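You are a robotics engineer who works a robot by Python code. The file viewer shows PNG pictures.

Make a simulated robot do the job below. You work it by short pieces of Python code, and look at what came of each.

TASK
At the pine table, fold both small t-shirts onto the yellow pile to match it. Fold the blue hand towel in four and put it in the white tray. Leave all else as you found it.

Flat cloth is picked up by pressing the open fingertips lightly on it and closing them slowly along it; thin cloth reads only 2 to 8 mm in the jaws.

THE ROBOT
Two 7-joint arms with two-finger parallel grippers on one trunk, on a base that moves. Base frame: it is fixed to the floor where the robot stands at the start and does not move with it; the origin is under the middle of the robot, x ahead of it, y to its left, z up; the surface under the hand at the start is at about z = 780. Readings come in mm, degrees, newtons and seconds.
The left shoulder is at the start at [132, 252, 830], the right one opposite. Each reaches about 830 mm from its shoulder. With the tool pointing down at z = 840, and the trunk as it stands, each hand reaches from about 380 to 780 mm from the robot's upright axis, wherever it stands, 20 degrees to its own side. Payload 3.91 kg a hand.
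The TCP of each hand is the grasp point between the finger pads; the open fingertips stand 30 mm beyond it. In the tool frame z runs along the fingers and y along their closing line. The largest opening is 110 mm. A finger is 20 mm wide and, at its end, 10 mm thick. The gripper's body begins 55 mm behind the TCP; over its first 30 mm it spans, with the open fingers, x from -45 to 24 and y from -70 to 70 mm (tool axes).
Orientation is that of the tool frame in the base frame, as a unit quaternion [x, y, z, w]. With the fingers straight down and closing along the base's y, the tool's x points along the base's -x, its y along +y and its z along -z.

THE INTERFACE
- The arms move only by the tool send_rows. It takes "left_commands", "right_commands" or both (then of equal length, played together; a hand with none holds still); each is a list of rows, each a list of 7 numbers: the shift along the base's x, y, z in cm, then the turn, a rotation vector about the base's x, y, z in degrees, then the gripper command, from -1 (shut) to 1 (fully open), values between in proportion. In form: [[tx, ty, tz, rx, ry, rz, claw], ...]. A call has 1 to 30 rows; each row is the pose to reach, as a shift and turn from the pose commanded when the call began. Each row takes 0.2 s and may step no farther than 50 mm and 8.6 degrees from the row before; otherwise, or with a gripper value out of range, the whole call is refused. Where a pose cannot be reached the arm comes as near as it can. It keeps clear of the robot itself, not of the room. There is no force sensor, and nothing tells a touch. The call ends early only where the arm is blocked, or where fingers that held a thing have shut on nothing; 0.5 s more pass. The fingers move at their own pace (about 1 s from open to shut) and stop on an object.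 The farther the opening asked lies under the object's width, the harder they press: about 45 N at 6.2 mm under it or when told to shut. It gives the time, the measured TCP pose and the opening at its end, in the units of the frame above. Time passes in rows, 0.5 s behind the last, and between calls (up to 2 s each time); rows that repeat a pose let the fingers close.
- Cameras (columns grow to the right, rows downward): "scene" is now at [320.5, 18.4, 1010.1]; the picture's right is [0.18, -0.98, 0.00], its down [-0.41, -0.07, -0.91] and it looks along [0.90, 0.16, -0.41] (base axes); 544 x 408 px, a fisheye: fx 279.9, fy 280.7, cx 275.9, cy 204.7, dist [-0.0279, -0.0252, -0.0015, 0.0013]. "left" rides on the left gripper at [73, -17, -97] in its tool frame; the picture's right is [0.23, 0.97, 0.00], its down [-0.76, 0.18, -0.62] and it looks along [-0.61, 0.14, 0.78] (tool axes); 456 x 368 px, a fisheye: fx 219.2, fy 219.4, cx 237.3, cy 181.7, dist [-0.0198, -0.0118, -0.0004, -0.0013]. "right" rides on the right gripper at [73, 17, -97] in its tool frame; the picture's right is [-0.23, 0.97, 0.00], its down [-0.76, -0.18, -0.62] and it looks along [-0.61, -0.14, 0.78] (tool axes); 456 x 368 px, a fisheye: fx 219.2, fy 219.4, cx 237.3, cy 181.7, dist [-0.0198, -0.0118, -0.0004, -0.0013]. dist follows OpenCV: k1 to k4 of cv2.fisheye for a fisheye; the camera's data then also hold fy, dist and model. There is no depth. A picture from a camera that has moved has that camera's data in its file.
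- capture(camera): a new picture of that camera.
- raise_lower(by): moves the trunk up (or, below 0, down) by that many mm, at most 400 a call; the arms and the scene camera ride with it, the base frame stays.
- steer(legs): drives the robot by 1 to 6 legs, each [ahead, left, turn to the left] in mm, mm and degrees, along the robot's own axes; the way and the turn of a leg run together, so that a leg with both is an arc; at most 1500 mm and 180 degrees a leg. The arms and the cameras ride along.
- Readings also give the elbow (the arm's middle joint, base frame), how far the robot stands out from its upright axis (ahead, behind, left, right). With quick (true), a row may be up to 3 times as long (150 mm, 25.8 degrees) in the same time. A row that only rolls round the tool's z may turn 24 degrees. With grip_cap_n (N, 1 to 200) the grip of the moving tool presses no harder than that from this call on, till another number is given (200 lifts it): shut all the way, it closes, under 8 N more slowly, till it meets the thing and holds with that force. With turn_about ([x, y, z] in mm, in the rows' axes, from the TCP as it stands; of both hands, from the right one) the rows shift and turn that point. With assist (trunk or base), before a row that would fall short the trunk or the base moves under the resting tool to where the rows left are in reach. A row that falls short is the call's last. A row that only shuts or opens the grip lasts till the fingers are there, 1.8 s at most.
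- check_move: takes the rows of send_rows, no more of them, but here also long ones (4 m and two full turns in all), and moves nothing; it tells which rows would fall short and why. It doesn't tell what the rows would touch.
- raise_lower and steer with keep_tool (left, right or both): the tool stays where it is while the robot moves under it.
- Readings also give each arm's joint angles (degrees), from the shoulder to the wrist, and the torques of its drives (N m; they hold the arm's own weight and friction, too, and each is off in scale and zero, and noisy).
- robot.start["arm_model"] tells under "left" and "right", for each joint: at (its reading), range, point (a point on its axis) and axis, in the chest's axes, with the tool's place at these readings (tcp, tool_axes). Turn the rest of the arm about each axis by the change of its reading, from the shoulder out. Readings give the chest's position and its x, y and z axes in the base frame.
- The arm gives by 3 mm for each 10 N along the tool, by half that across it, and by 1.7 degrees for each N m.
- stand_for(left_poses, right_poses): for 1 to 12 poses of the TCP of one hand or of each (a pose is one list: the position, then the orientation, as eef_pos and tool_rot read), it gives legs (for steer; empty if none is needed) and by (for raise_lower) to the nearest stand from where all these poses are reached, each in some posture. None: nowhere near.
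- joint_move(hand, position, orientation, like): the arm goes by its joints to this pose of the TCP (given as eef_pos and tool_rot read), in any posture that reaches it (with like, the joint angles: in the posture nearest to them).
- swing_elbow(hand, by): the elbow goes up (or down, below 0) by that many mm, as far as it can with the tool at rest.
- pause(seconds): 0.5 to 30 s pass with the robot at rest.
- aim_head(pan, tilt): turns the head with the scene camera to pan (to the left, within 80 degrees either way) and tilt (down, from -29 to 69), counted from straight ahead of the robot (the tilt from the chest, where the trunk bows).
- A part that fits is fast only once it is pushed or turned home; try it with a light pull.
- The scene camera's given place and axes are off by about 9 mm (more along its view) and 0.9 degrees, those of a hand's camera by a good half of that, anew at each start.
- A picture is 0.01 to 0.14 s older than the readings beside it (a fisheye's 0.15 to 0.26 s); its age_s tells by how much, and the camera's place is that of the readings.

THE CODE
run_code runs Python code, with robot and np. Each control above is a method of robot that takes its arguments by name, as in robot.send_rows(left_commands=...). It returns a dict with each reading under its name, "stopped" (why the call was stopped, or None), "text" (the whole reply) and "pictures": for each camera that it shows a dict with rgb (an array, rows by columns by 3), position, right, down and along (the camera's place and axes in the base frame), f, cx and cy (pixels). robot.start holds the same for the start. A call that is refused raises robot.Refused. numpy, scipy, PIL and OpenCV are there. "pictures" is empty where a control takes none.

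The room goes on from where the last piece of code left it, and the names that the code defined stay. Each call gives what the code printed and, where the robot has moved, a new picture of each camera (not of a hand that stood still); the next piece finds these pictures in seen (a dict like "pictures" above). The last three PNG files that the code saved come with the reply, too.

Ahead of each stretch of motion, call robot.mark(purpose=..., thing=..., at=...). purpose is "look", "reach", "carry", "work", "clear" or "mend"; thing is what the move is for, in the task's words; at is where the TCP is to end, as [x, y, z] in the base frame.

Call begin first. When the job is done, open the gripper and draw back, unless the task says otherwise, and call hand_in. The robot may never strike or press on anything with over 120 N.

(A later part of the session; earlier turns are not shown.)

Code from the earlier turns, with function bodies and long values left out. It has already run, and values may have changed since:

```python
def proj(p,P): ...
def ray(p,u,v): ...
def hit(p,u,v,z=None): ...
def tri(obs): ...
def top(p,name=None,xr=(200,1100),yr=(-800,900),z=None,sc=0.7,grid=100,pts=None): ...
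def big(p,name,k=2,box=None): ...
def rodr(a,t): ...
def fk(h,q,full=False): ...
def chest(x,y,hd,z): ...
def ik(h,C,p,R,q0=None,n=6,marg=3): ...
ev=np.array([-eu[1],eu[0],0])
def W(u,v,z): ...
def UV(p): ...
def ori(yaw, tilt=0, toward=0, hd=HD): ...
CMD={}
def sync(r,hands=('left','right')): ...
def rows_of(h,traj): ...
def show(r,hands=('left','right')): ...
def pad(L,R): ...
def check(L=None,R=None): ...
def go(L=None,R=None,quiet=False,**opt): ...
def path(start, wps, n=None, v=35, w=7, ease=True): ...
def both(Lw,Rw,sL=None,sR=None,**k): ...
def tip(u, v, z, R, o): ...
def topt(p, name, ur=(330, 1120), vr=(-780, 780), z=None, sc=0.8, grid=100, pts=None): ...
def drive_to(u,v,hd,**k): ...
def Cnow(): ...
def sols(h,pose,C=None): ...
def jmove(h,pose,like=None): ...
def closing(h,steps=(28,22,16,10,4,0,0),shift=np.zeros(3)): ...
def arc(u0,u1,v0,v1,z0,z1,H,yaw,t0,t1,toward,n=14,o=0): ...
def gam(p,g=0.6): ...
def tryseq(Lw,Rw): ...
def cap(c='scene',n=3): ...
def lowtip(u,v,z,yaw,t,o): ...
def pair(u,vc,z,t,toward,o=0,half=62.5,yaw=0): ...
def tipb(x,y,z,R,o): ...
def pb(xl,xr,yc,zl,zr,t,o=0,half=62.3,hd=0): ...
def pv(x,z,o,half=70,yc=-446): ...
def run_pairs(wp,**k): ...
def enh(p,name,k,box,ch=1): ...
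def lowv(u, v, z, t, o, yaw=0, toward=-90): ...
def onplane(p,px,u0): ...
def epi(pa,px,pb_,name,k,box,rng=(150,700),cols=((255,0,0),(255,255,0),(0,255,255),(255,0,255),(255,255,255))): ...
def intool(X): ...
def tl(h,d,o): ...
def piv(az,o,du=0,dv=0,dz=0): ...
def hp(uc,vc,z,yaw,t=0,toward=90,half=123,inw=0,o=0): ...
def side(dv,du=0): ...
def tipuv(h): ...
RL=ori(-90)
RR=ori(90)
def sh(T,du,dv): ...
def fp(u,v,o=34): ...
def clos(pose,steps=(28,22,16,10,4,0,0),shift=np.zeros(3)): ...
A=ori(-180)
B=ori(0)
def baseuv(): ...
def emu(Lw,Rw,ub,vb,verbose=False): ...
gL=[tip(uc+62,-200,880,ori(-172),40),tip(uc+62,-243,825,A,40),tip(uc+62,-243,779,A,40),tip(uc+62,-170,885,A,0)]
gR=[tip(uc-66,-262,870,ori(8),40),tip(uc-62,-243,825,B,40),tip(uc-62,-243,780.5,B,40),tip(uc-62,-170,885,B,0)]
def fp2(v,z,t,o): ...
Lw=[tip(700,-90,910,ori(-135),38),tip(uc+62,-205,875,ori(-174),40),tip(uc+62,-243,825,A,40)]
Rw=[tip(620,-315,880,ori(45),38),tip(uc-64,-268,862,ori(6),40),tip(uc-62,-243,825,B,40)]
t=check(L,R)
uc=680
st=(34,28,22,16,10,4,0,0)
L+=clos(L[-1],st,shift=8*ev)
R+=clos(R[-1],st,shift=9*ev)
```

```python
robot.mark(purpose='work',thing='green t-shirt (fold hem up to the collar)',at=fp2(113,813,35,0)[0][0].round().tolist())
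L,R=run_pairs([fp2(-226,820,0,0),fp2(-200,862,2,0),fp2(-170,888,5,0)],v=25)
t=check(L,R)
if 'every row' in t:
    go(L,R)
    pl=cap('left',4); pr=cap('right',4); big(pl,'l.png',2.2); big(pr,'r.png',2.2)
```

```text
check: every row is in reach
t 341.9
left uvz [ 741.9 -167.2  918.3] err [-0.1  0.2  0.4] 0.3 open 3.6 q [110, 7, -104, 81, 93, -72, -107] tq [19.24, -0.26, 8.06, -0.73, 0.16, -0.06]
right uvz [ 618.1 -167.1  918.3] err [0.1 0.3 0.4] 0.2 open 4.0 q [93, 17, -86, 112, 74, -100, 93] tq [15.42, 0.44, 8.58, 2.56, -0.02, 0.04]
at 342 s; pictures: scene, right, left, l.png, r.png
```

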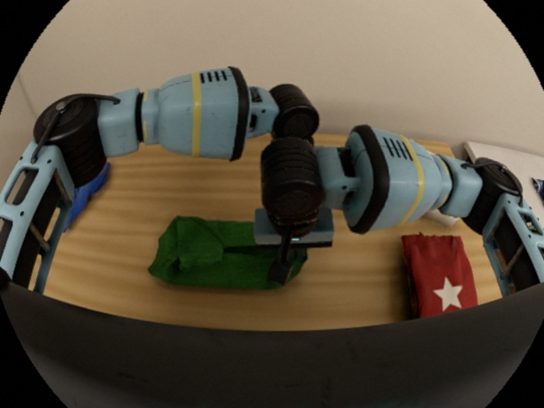

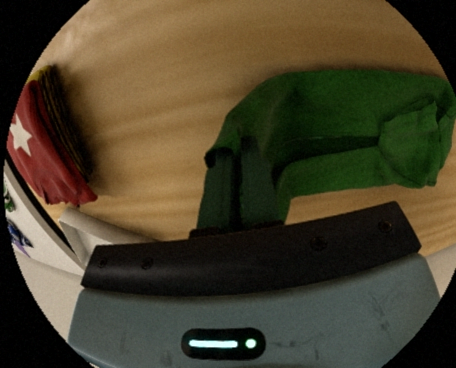

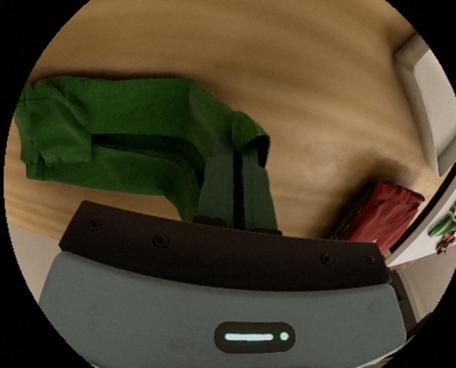

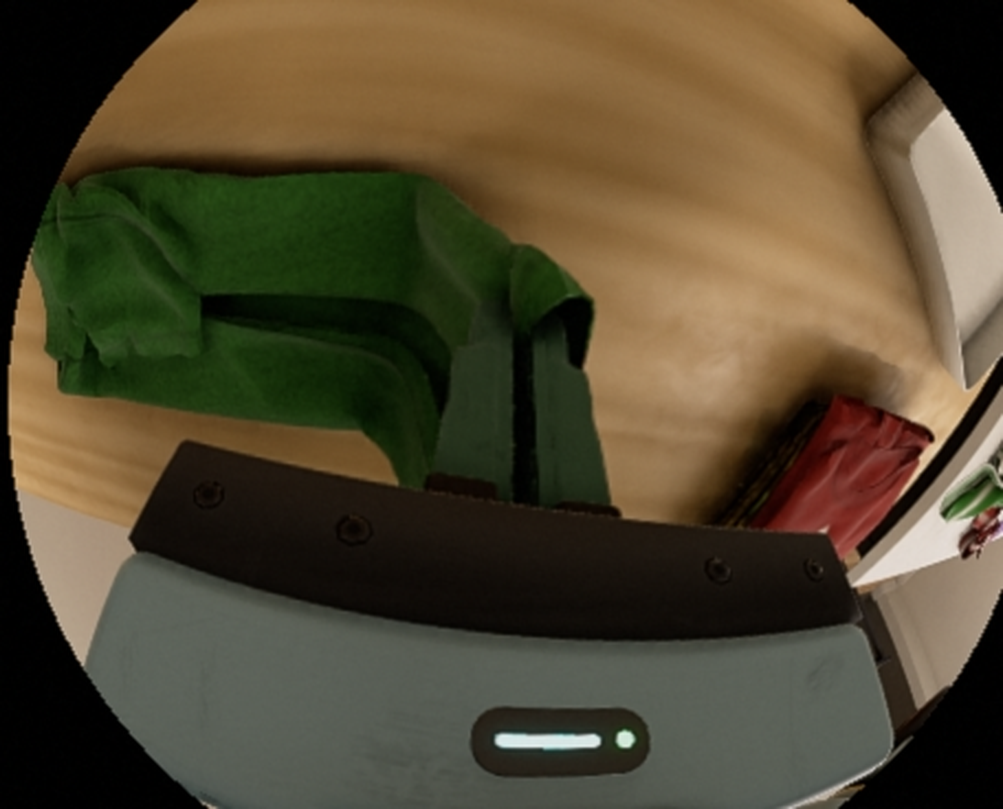

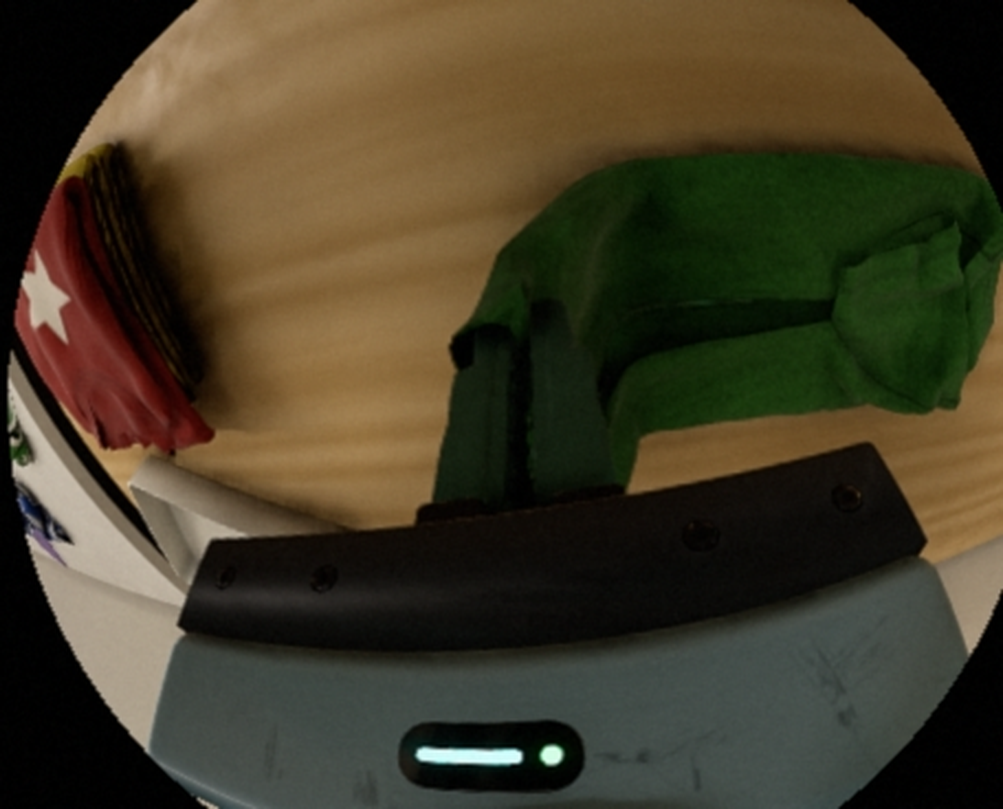

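```python
side(222)
print(tipuv('left'),tipuv('right'))
pl=cap('left',4); pr=cap('right',4)
topt(pl,'tl.png',(540,820),(-120,220),785,3,20)
topt(pr,'tr.png',(540,820),(-120,220),785,3,20)
```

```text
stopped None base uv [248.1  80.7] heading 5.8 t 344.6
[741.8  50.9 888. ] [618.1  50.9 888.1]
at 345 s; pictures: scene, right, left, tl.png, tr.png
```

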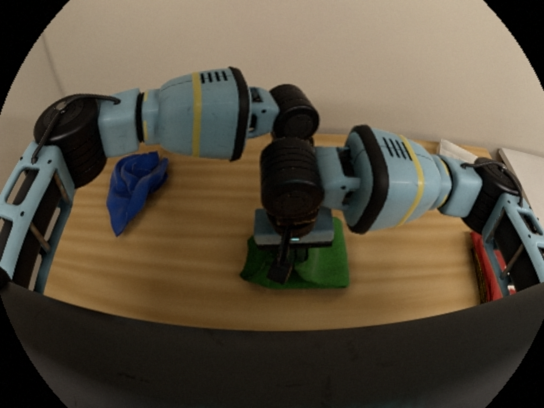

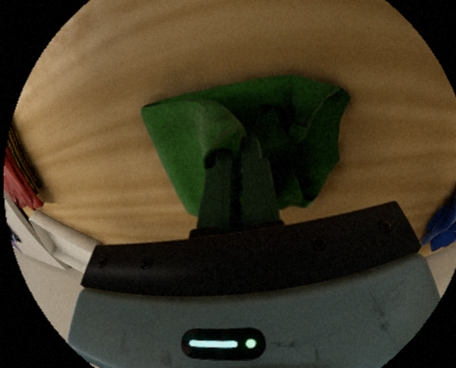

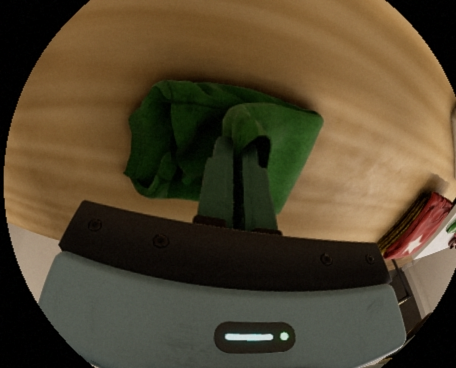

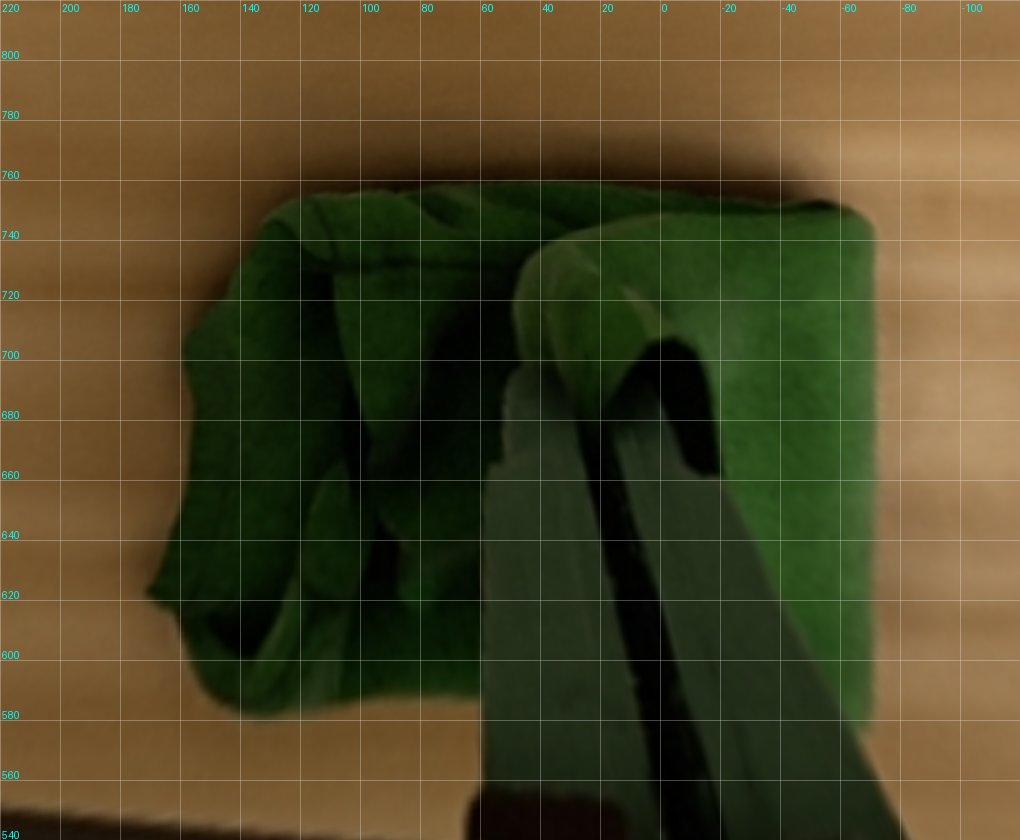

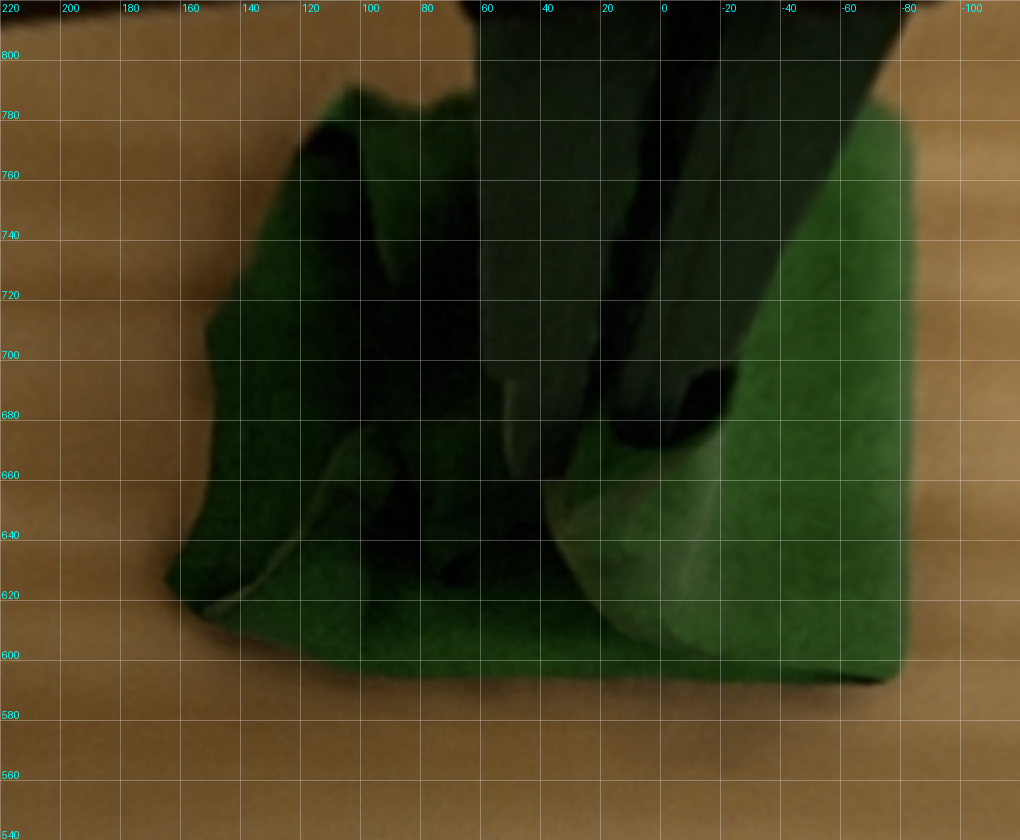

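```python
uc=678
L,R=run_pairs([fp2(85,858,20,0),fp2(108,815,35,0)],v=22,w=6)
t=check(L,R)
if 'every row' in t:
    go(L,R)
    pl=cap('left',4); pr=cap('right',4)
    topt(pl,'tl.png',(540,820),(-120,220),785,3,20)
    topt(pr,'tr.png',(540,820),(-120,220),785,3,20)
    p=cap('scene',4); topt(p,'top.png',(500,850),(-150,250),788,2.5,50)
```

```text
check: every row is in reach
t 347.2
left uvz [740.1 124.3 839.7] err [ 0.2 -0.9  0.1] 0.2 open 3.6 q [92, 31, -97, 90, 95, -44, -129] tq [17.56, 0.49, 8.27, 2.04, 0.23, 0.43]
right uvz [616.5 124.3 840. ] err [ 0.5 -0.9  0.4] 0.2 open 3.6 q [96, -15, -109, 73, 81, -106, 92] tq [15.08, -2.11, 7.62, 0.98, -0.02, -0.57]
at 347 s; pictures: scene, right, left, tl.png, tr.png, top.png
```

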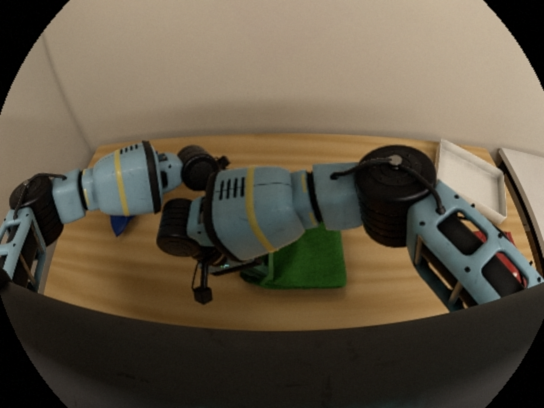

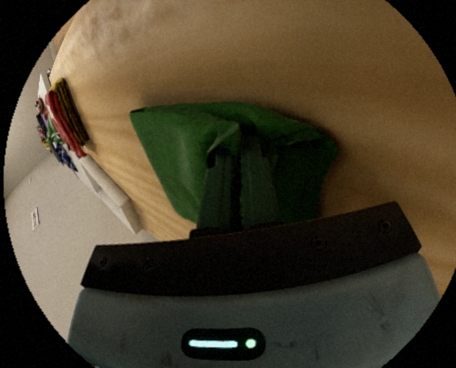

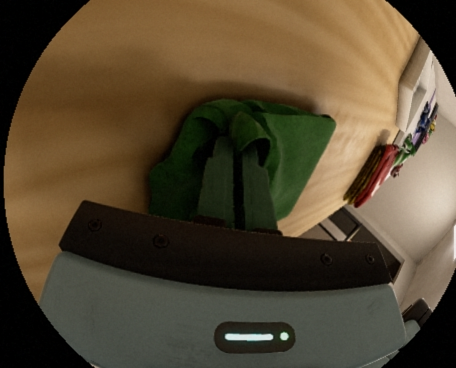

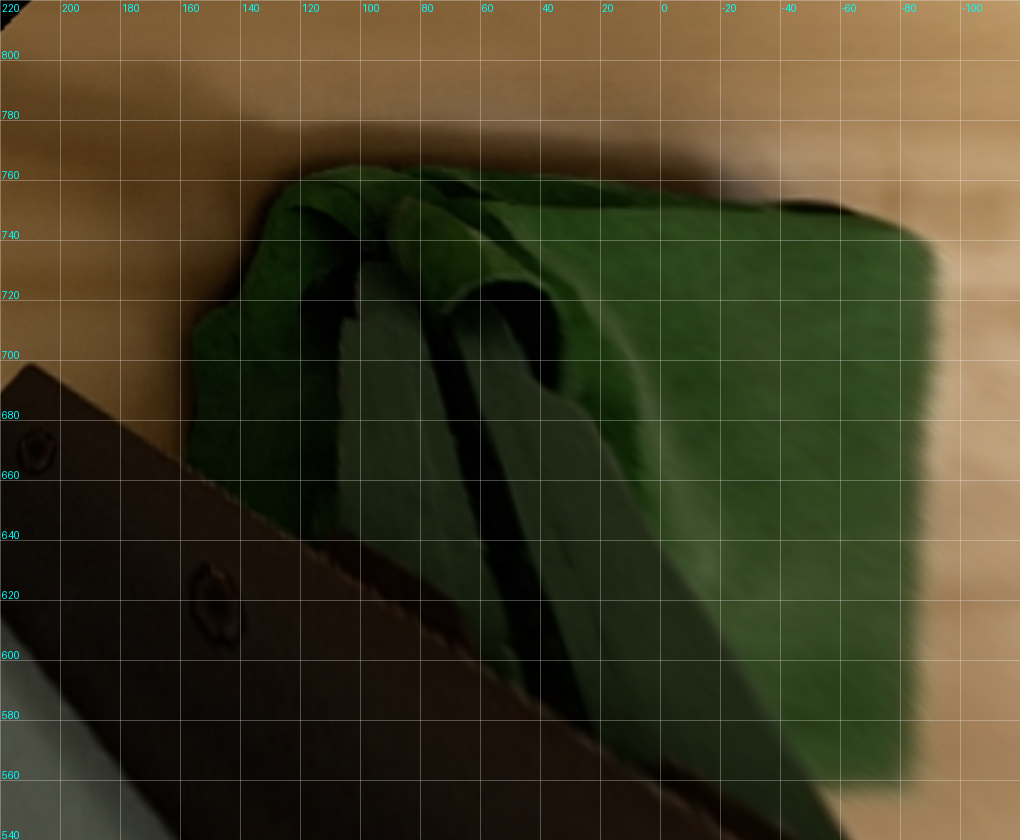

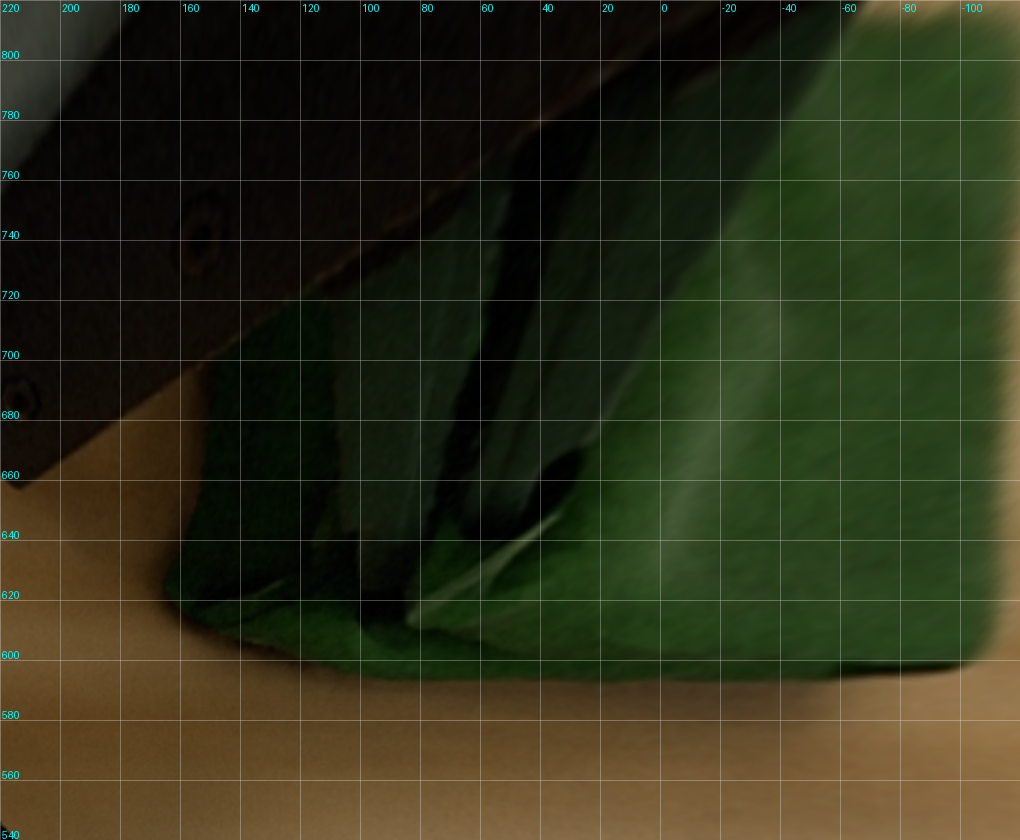

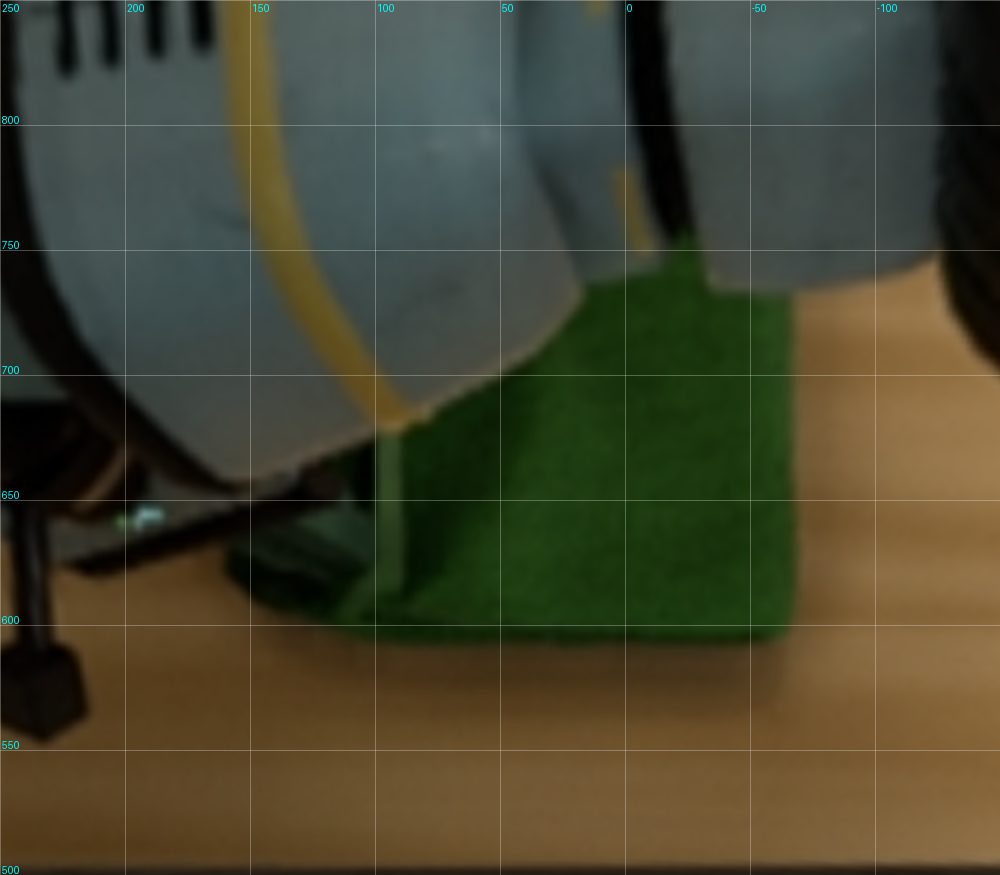

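```python
s0=fp2(109,816,35,18)
seq=[fp2(130,817,31,18),fp2(152,820,25,18),fp2(172,860,12,26)]
Lw=[s[0] for s in seq]+[tip(745,200,905,ori(-160),50)]
Rw=[s[1] for s in seq]+[tip(590,110,915,ori(20),34)]
L2,R2=both(Lw,Rw,sL=s0[0],sR=s0[1],v=20,w=7)
L=[s0[0]]*3+L2; R=[s0[1]]*3+R2
t=check(L,R)
if 'every row' in t:
    robot.mark(purpose='clear',thing='green t-shirt (lay the hem flat)',at=L[-1][0].round().tolist())
    go(L,R)
    pl=cap('left',4); pr=cap('right',4)
    topt(pl,'tl.png',(540,820),(-120,220),792,3,20)
    topt(pr,'tr.png',(540,820),(-120,220),792,3,20)
    big(pl,'l.png',2.2)
```

```text
check: every row is in reach
t 350.8
left uvz [745.2 198.5 935.1] err [ 0.3 -1.5  0.1] 0.4 open 51.2 q [114, 27, -105, 96, 92, -76, -92] tq [18.47, -0.47, 8.31, -0.63, 0.06, -0.09]
right uvz [590.3 109.1 945.1] err [ 0.4 -0.8  0.1] 0.2 open 33.6 q [103, 10, -92, 112, 81, -90, 82] tq [16.07, -0.36, 9.14, 0.73, 0.12, 0.02]
at 351 s; pictures: scene, right, left, tl.png, tr.png, l.png
```

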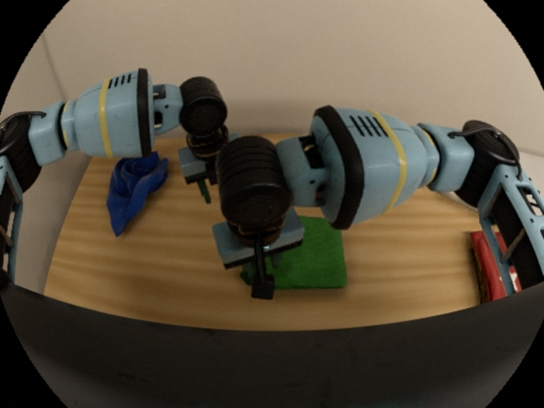

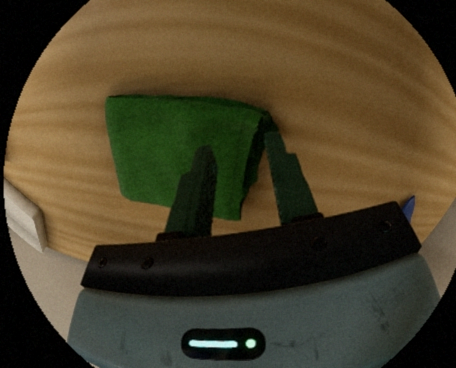

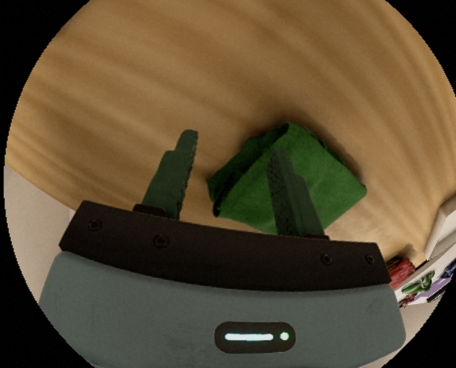

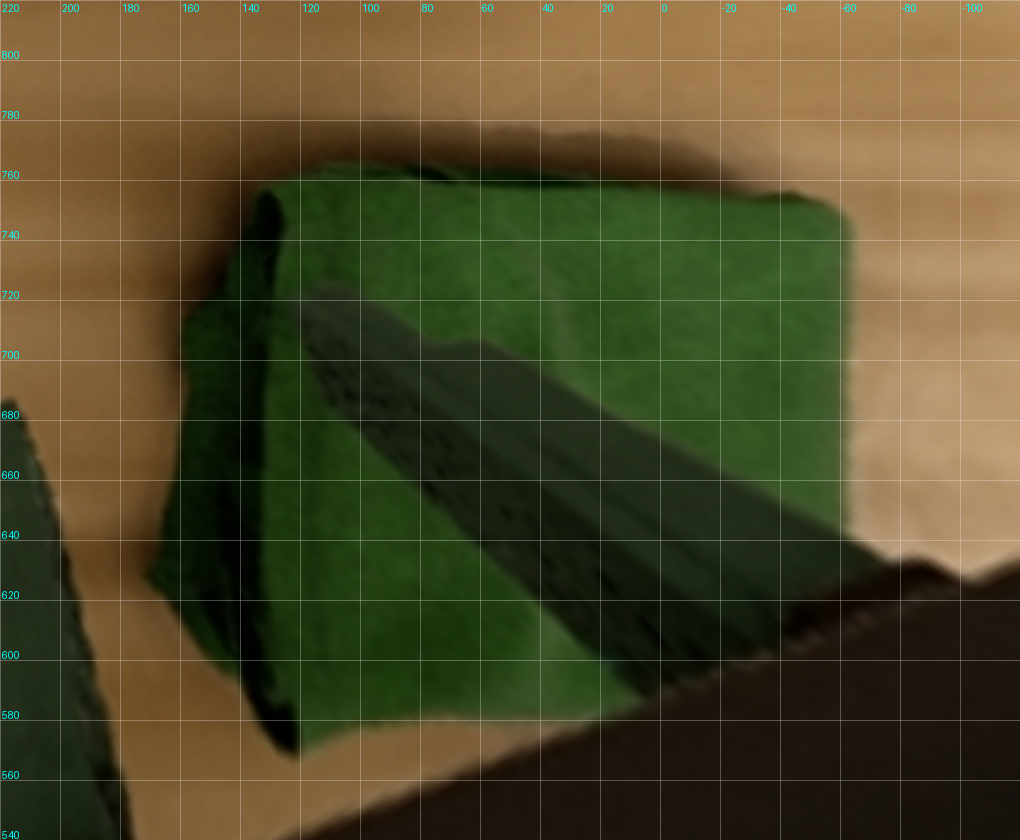

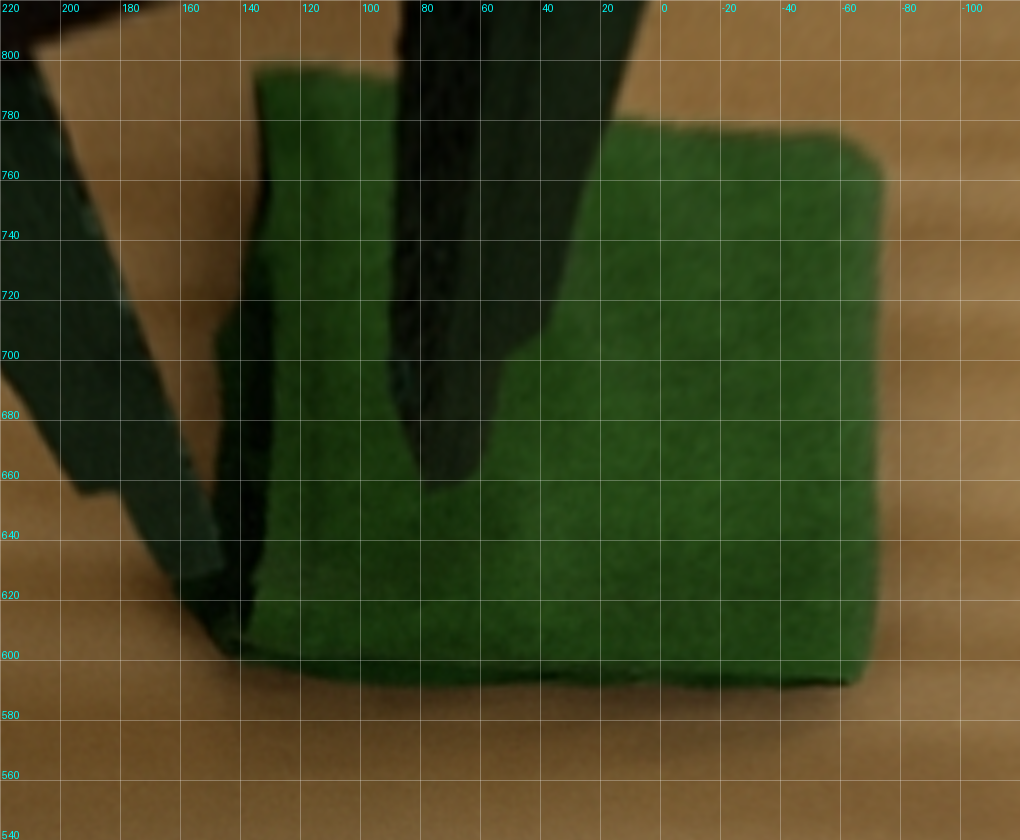

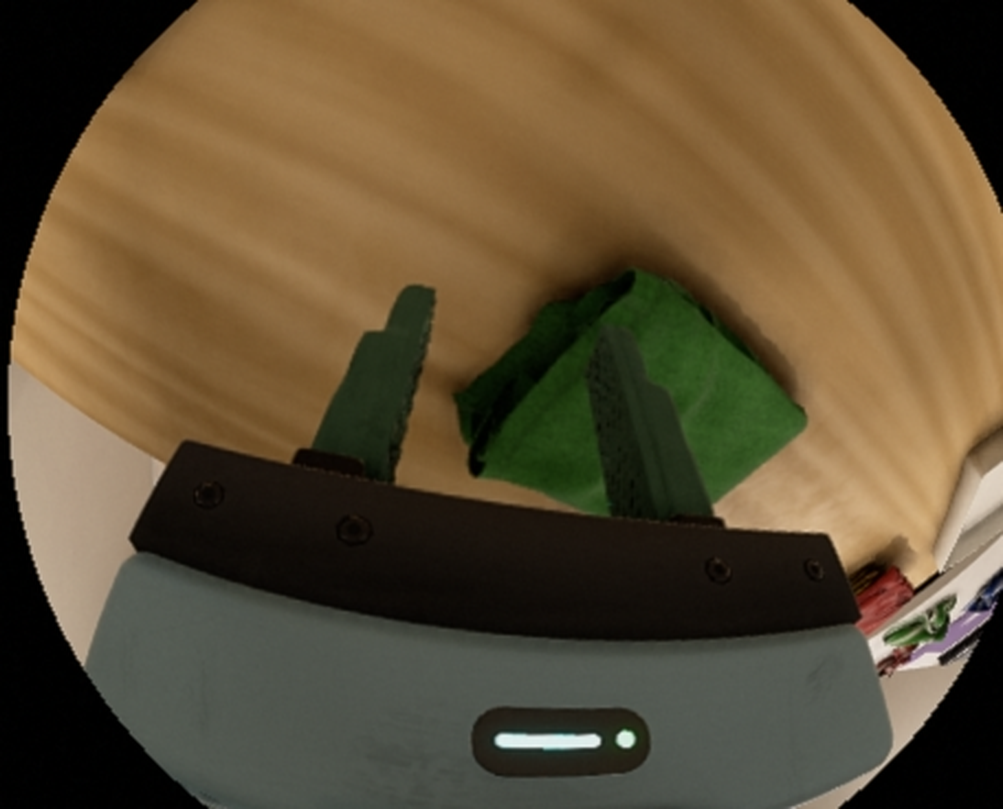

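```python
robot.mark(purpose='reach',thing='green t-shirt (folded packet)',at=tip(677,45,786.5,A,80)[0].round().tolist())
Lw=[tip(720,120,900,ori(-170),70),tip(680,50,860,A,80),tip(677,45,825,A,80)]
Rw=[tip(570,-10,925,ori(45),34),tip(560,-110,920,ori(75),34),tip(560,-140,915,RR,34)]
L,R=both(Lw,Rw,v=35,w=8)
Ld=path(L[-1],[tip(677,45,787,A,80)],n=5)
Lt=path(Ld[-1],[tip(677,78,787,RL,80)],w=7)
t=check(L+Ld+Lt,R)
if 'every row' in t:
    go(L+Ld,R)
    pl=cap('left',4); big(pl,'l.png',2.2)
```

```text
check: every row is in reach
t 354.5
left uvz [677.   43.5 819.6] err [ 0.1 -1.5  2.6] 0.2 open 80.0 q [102, 3, -110, 85, 82, -69, -95] tq [15.26, -1.27, 5.79, 0.17, -0.01, 0.08]
right uvz [ 559.8 -141.2  945.1] err [-0.  -1.2  0.1] 0.3 open 33.6 q [106, 59, -97, 141, 80, -84, -7] tq [10.89, 0.9, 7.2, 1.03, -0.04, 0.12]
at 355 s; pictures: scene, right, left, l.png
```

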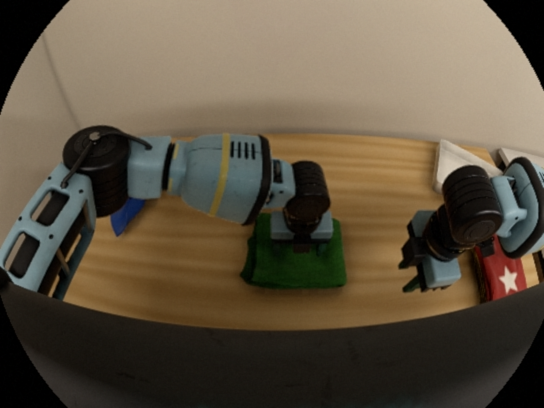

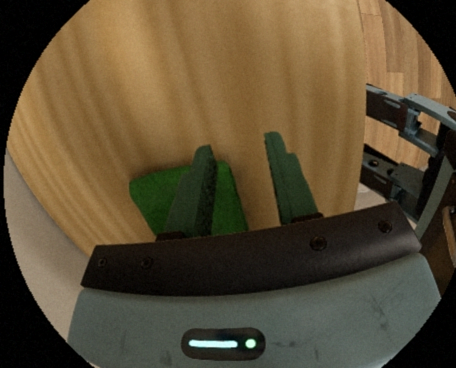

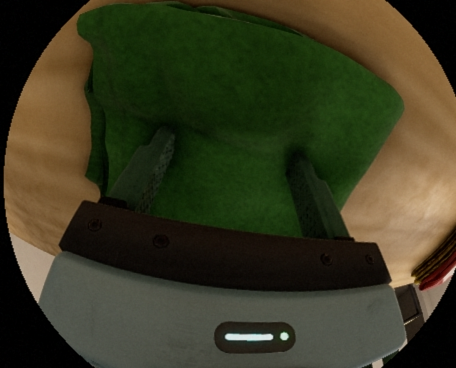

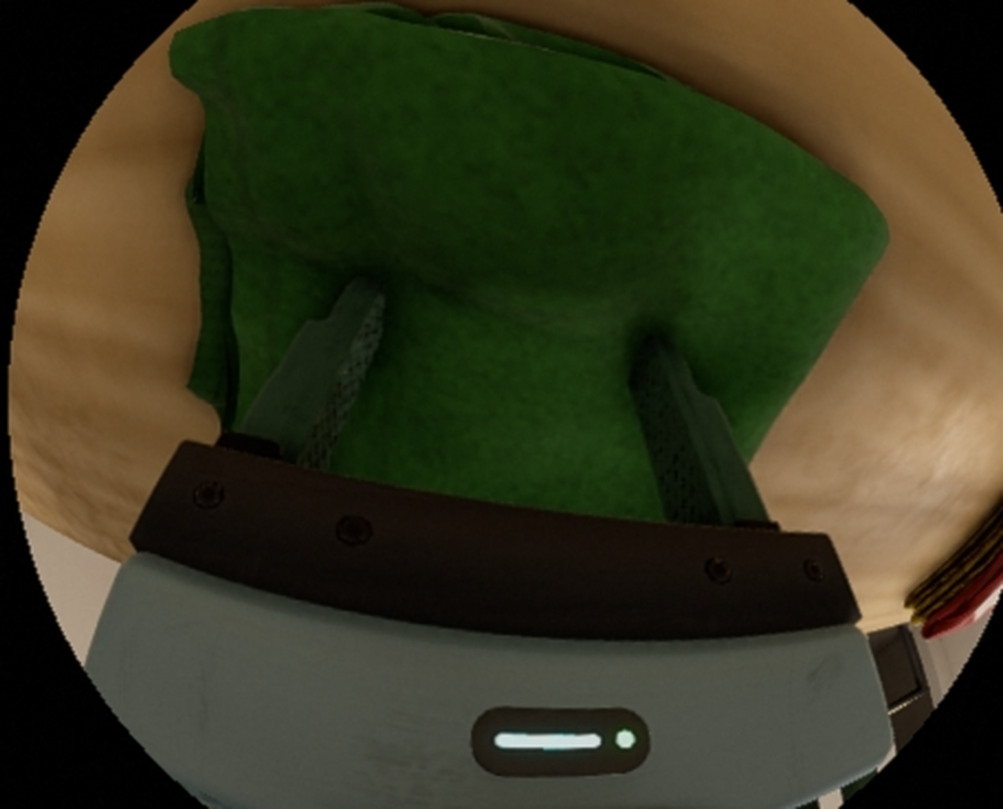

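```python
robot.mark(purpose='carry',thing='green t-shirt (turn and slide to the table edge)',at=tip(438,78,787,RL,80)[0].round().tolist())
go(Lt,None)
p=cap('scene',4); topt(p,'top.png',(500,850),(-100,250),790,2.5,50)
pl=cap('left',4); topt(pl,'tl.png',(520,820),(-40,200),790,3,20)
```

```text
t 358.5
left uvz [677.3  75.8 819.4] err [ 0.5 -2.1  2.4] 0.3 open 80.0 q [99, 10, -107, 90, 78, -72, -6] tq [15.59, -0.57, 5.31, 0.37, 0.03, -0.25]
at 361 s; pictures: scene, left, top.png, tl.png
```

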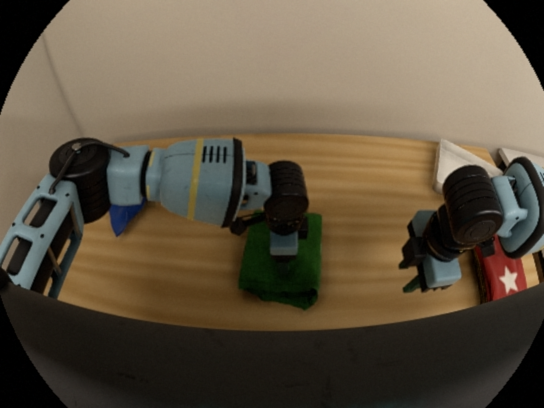

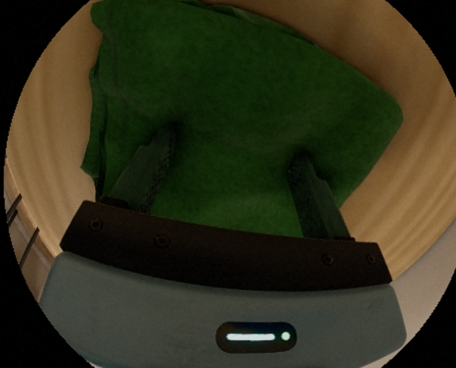

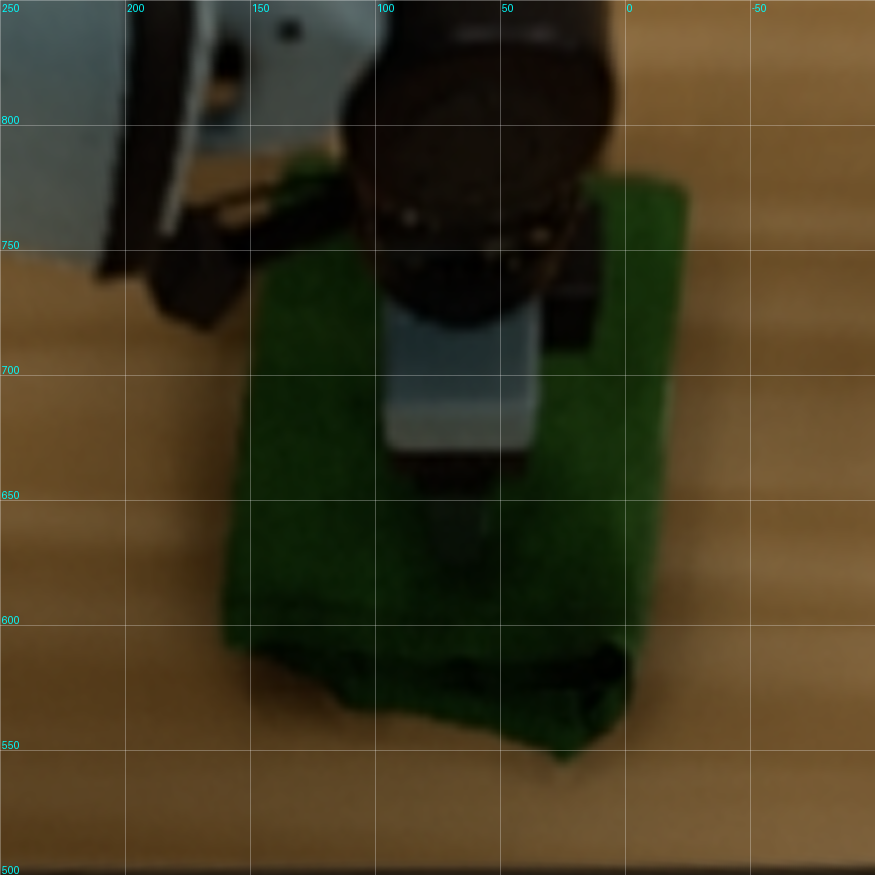

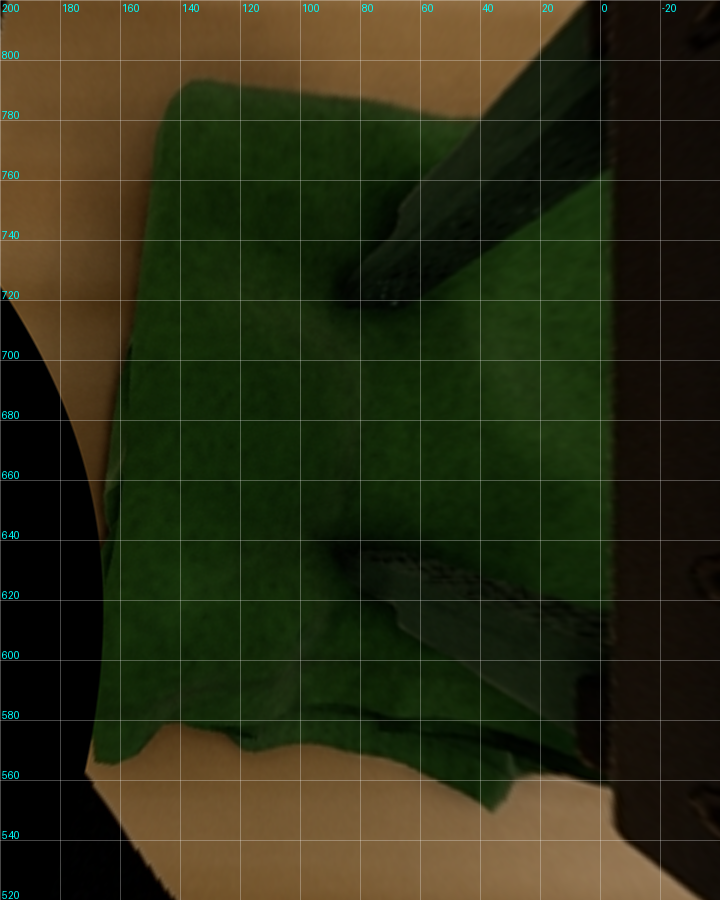

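```python
go(path(CMD['left'],[tip(677,81,787,ori(-83),80)],n=2),None,quiet=True)
side(0,-238)
print(tipuv('left'),tipuv('right'))
p=cap('scene',4); topt(p,'top.png',(260,610),(-100,250),790,2.5,50)
pl=cap('left',4); topt(pl,'tl.png',(280,580),(-40,200),785,3,20)
pr=cap('right',4); big(pr,'r.png',2.2)
```

```text
stopped None base uv [ 6.9 79.2] heading 6.0 t 364.6
[437.9  81.3 789.6] [ 321.4 -139.2  915.3]
at 366 s; pictures: scene, right, left, top.png, tl.png, r.png
```

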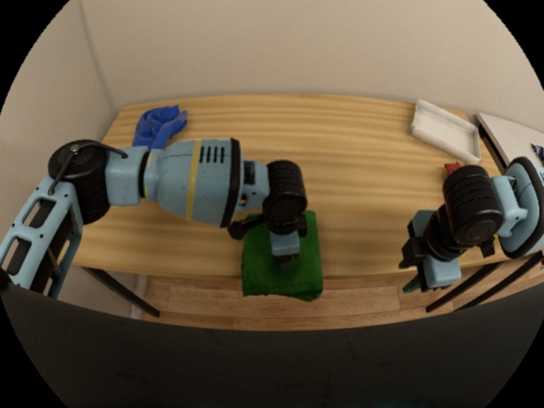

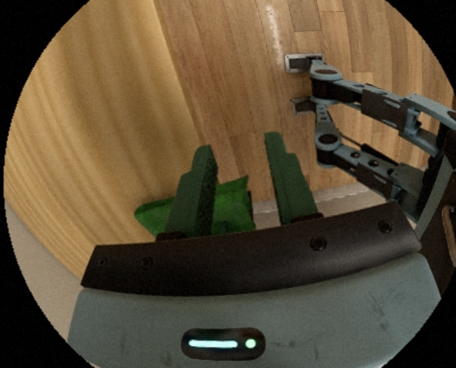

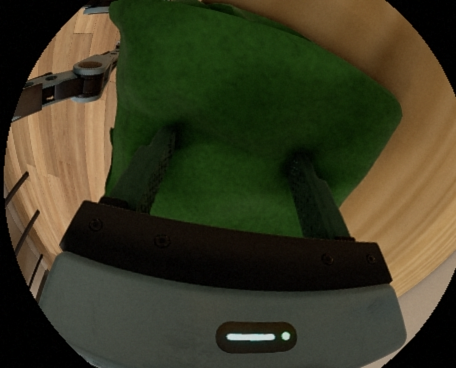

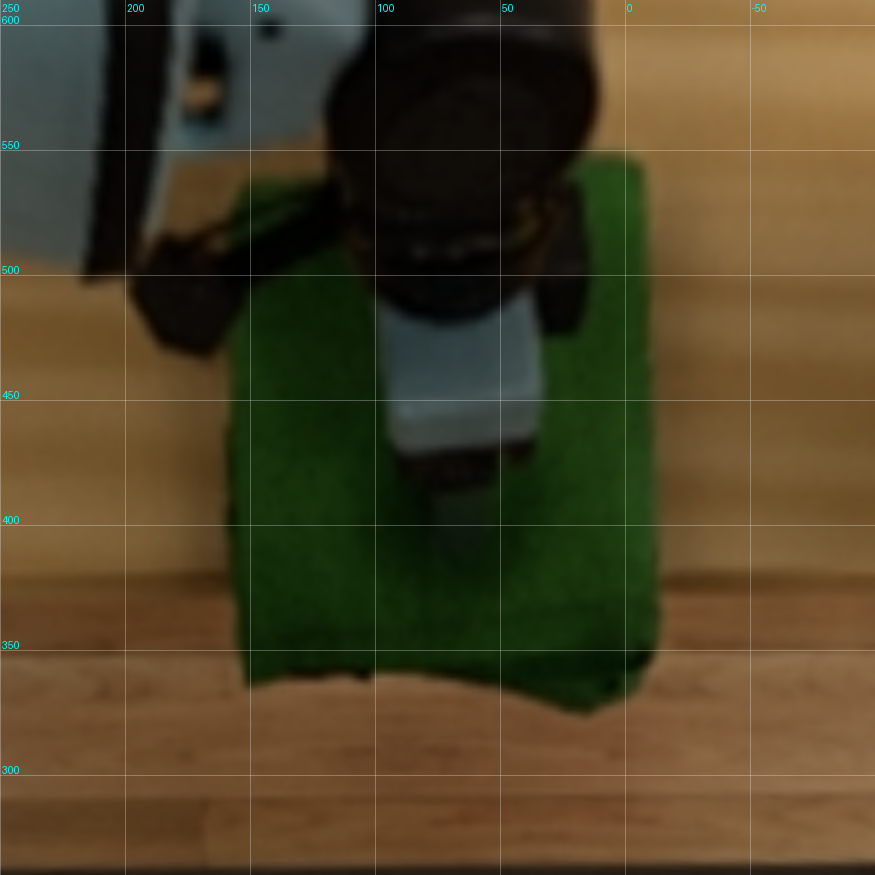

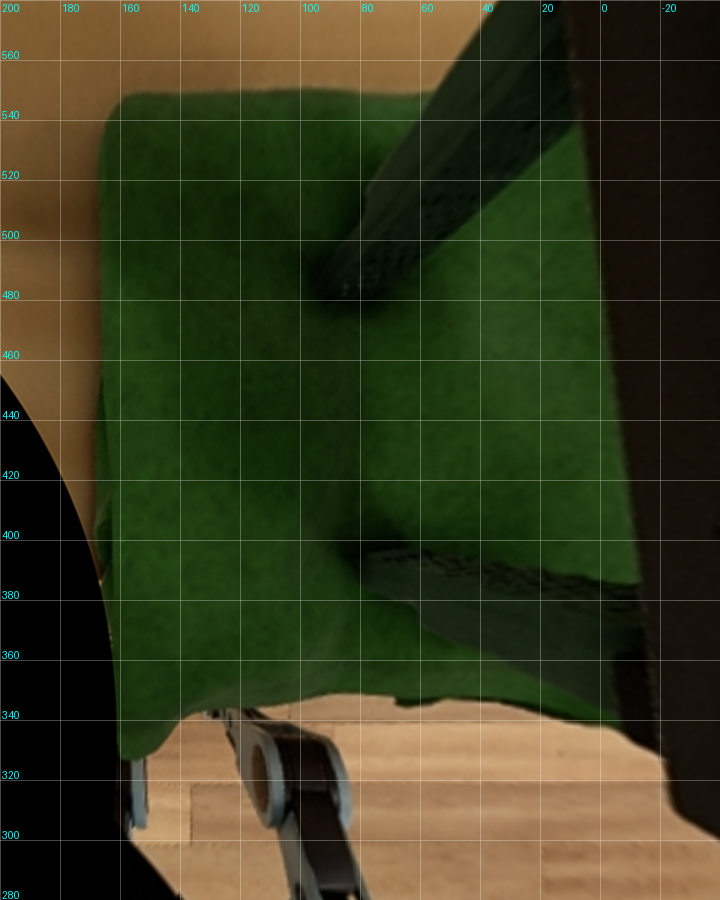

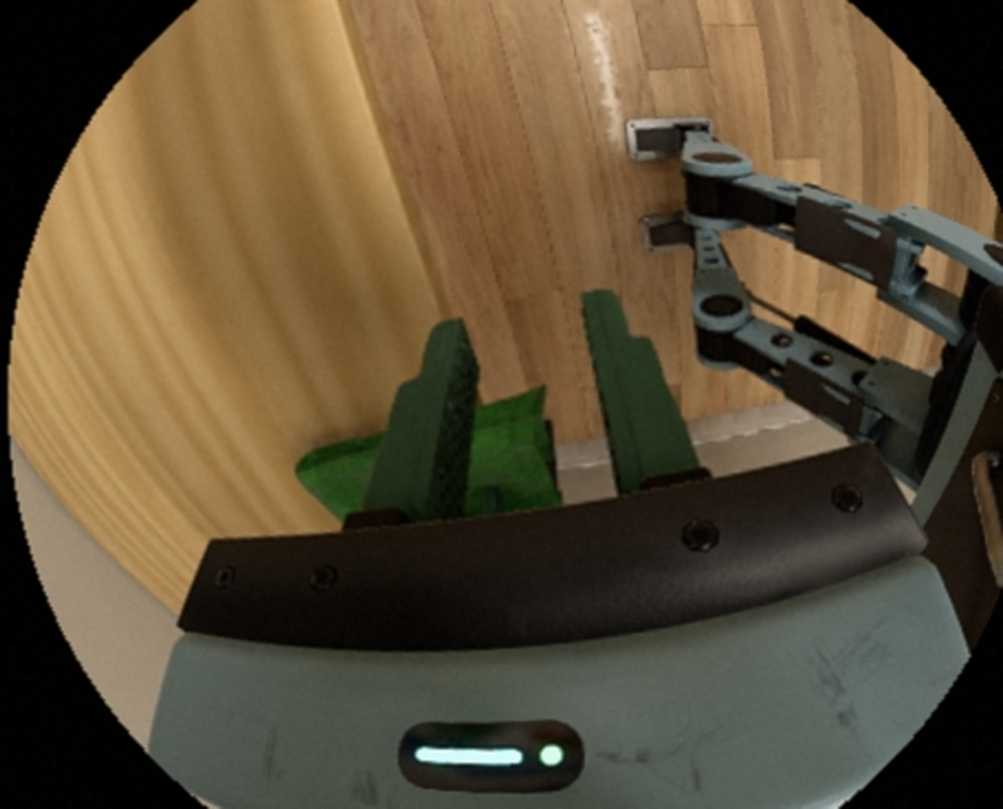

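```python
vc=78; hf=62.5
def lp(u,z,t,o): return lowtip(u,vc+hf,z,-90,t,o),lowtip(u,vc-hf,z,90,t,o)
Lw=[tip(436,84,835,ori(-84),82),tip(400,130,870,ori(-90,22,0),95),lowtip(305,vc+hf+5,790,-90,50,108),lp(315,730,65,108)[0]]
Rw=[tip(330,-100,905,ori(90,10,0),55),tip(340,-30,875,ori(90,28,0),85),lowtip(300,vc-hf-5,790,90,50,108),lp(315,730,65,108)[1]]
L,R=both(Lw,Rw,v=35,w=7)
nx=[lp(372,724,66,108),lp(375,772,64,52),lp(375,777,60,6)]
L2,R2=run_pairs(nx,sL=L[-1],sR=R[-1])
t=check(L+L2,R+R2)
```

```text
check: right hand would fall short: row 3, 4, 5, 6, 7 (row 3: joint 4 at its end (1 is at the shoulder); short by 17.0 mm and 4.0 degrees; another posture of the arm reaches the last pose; with assist the robot looks for a place from which the rows are in reach)
at 366 s; pictures: scene
```

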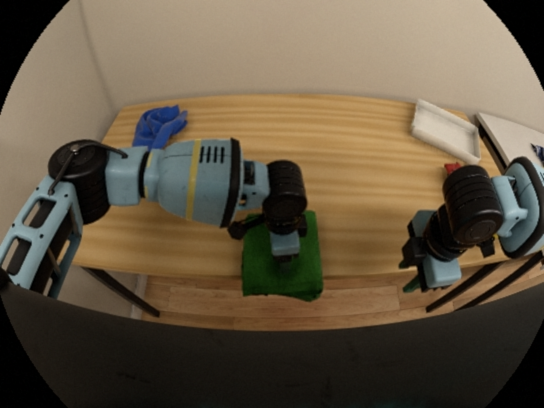

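```python
Rw=[tip(355,-85,895,ori(90,8,0),55),tip(372,-20,862,ori(90,26,0),85),lowtip(312,vc-hf-5,775,90,50,108),lp(318,730,65,108)[1]]
Lw=[tip(436,84,835,ori(-84),82),tip(400,135,868,ori(-90,22,0),95),lowtip(312,vc+hf+5,775,-90,50,108),lp(318,730,65,108)[0]]
L,R=both(Lw,Rw,v=35,w=7)
L2,R2=run_pairs(nx,sL=L[-1],sR=R[-1])
t=check(L+L2,R+R2)
# fingertip clearance over the packet / table
for nm,T in (('L',L),('R',R)):
    print(nm,[ (tuple(UV(p+R_.apply([0,s*o/2,30])).round().astype(int)[[0,2]]) for s in (1,-1)) and [tuple(UV(p+R_.apply([0,s*o/2,30])).round().astype(int)[[0,2]].tolist()) for s in (1,-1)] for p,R_,o in T[::2]])
```

```text
check: every row is in reach
L [[(478, 809), (398, 809)], [(475, 852), (390, 844)], [(454, 879), (366, 852)], [(429, 887), (343, 840)], [(398, 873), (320, 805)], [(378, 854), (312, 768)], [(365, 833), (316, 736)]]
R [[(312, 910), (351, 912)], [(328, 889), (384, 898)], [(332, 860), (403, 886)], [(333, 829), (410, 876)], [(319, 798), (393, 866)], [(313, 765), (377, 852)], [(317, 736), (366, 832)]]
at 366 s; pictures: scene
```

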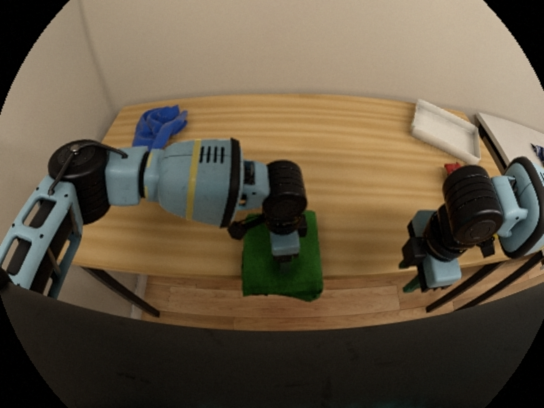

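```python
Rw=[tip(355,-85,895,ori(90,8,0),55),tip(368,-20,864,ori(90,26,0),85),lowtip(304,vc-hf-5,775,90,50,108),lp(318,728,65,108)[1]]
Lw=[tip(436,84,838,ori(-84),82),tip(394,135,872,ori(-90,22,0),95),lowtip(304,vc+hf+5,778,-90,50,108),lp(318,728,65,108)[0]]
L,R=both(Lw,Rw,v=35,w=7)
t=check(L,R)
if 'every row' in t:
    robot.mark(purpose='reach',thing='green t-shirt (open end of the packet)',at=lp(375,777,60,6)[0][0].round().tolist())
    go(L,R)
    pl=cap('left',4); pr=cap('right',4); big(pl,'l.png',2.4); big(pr,'r.png',2.4)
    p=cap('scene',4); enh(p,'e.png',5,(200,190,370,330))
```

```text
check: every row is in reach
t 371.4
left uvz [313.1 140.8 788.7] err [-0.5  0.3 -0.9] 0.3 open 106.0 q [20, 23, -73, 118, -58, -78, -12] tq [2.41, -1.88, 0.9, 7.56, -0.84, 0.02]
right uvz [313.8  15.4 789.5] err [ 0.2 -0.1 -0.1] 0.1 open 105.6 q [72, 15, -128, 119, -22, -115, 30] tq [9.92, -0.21, 5.4, 5.24, -0.6, -0.33]
at 371 s; pictures: scene, right, left, l.png, r.png, e.png
```

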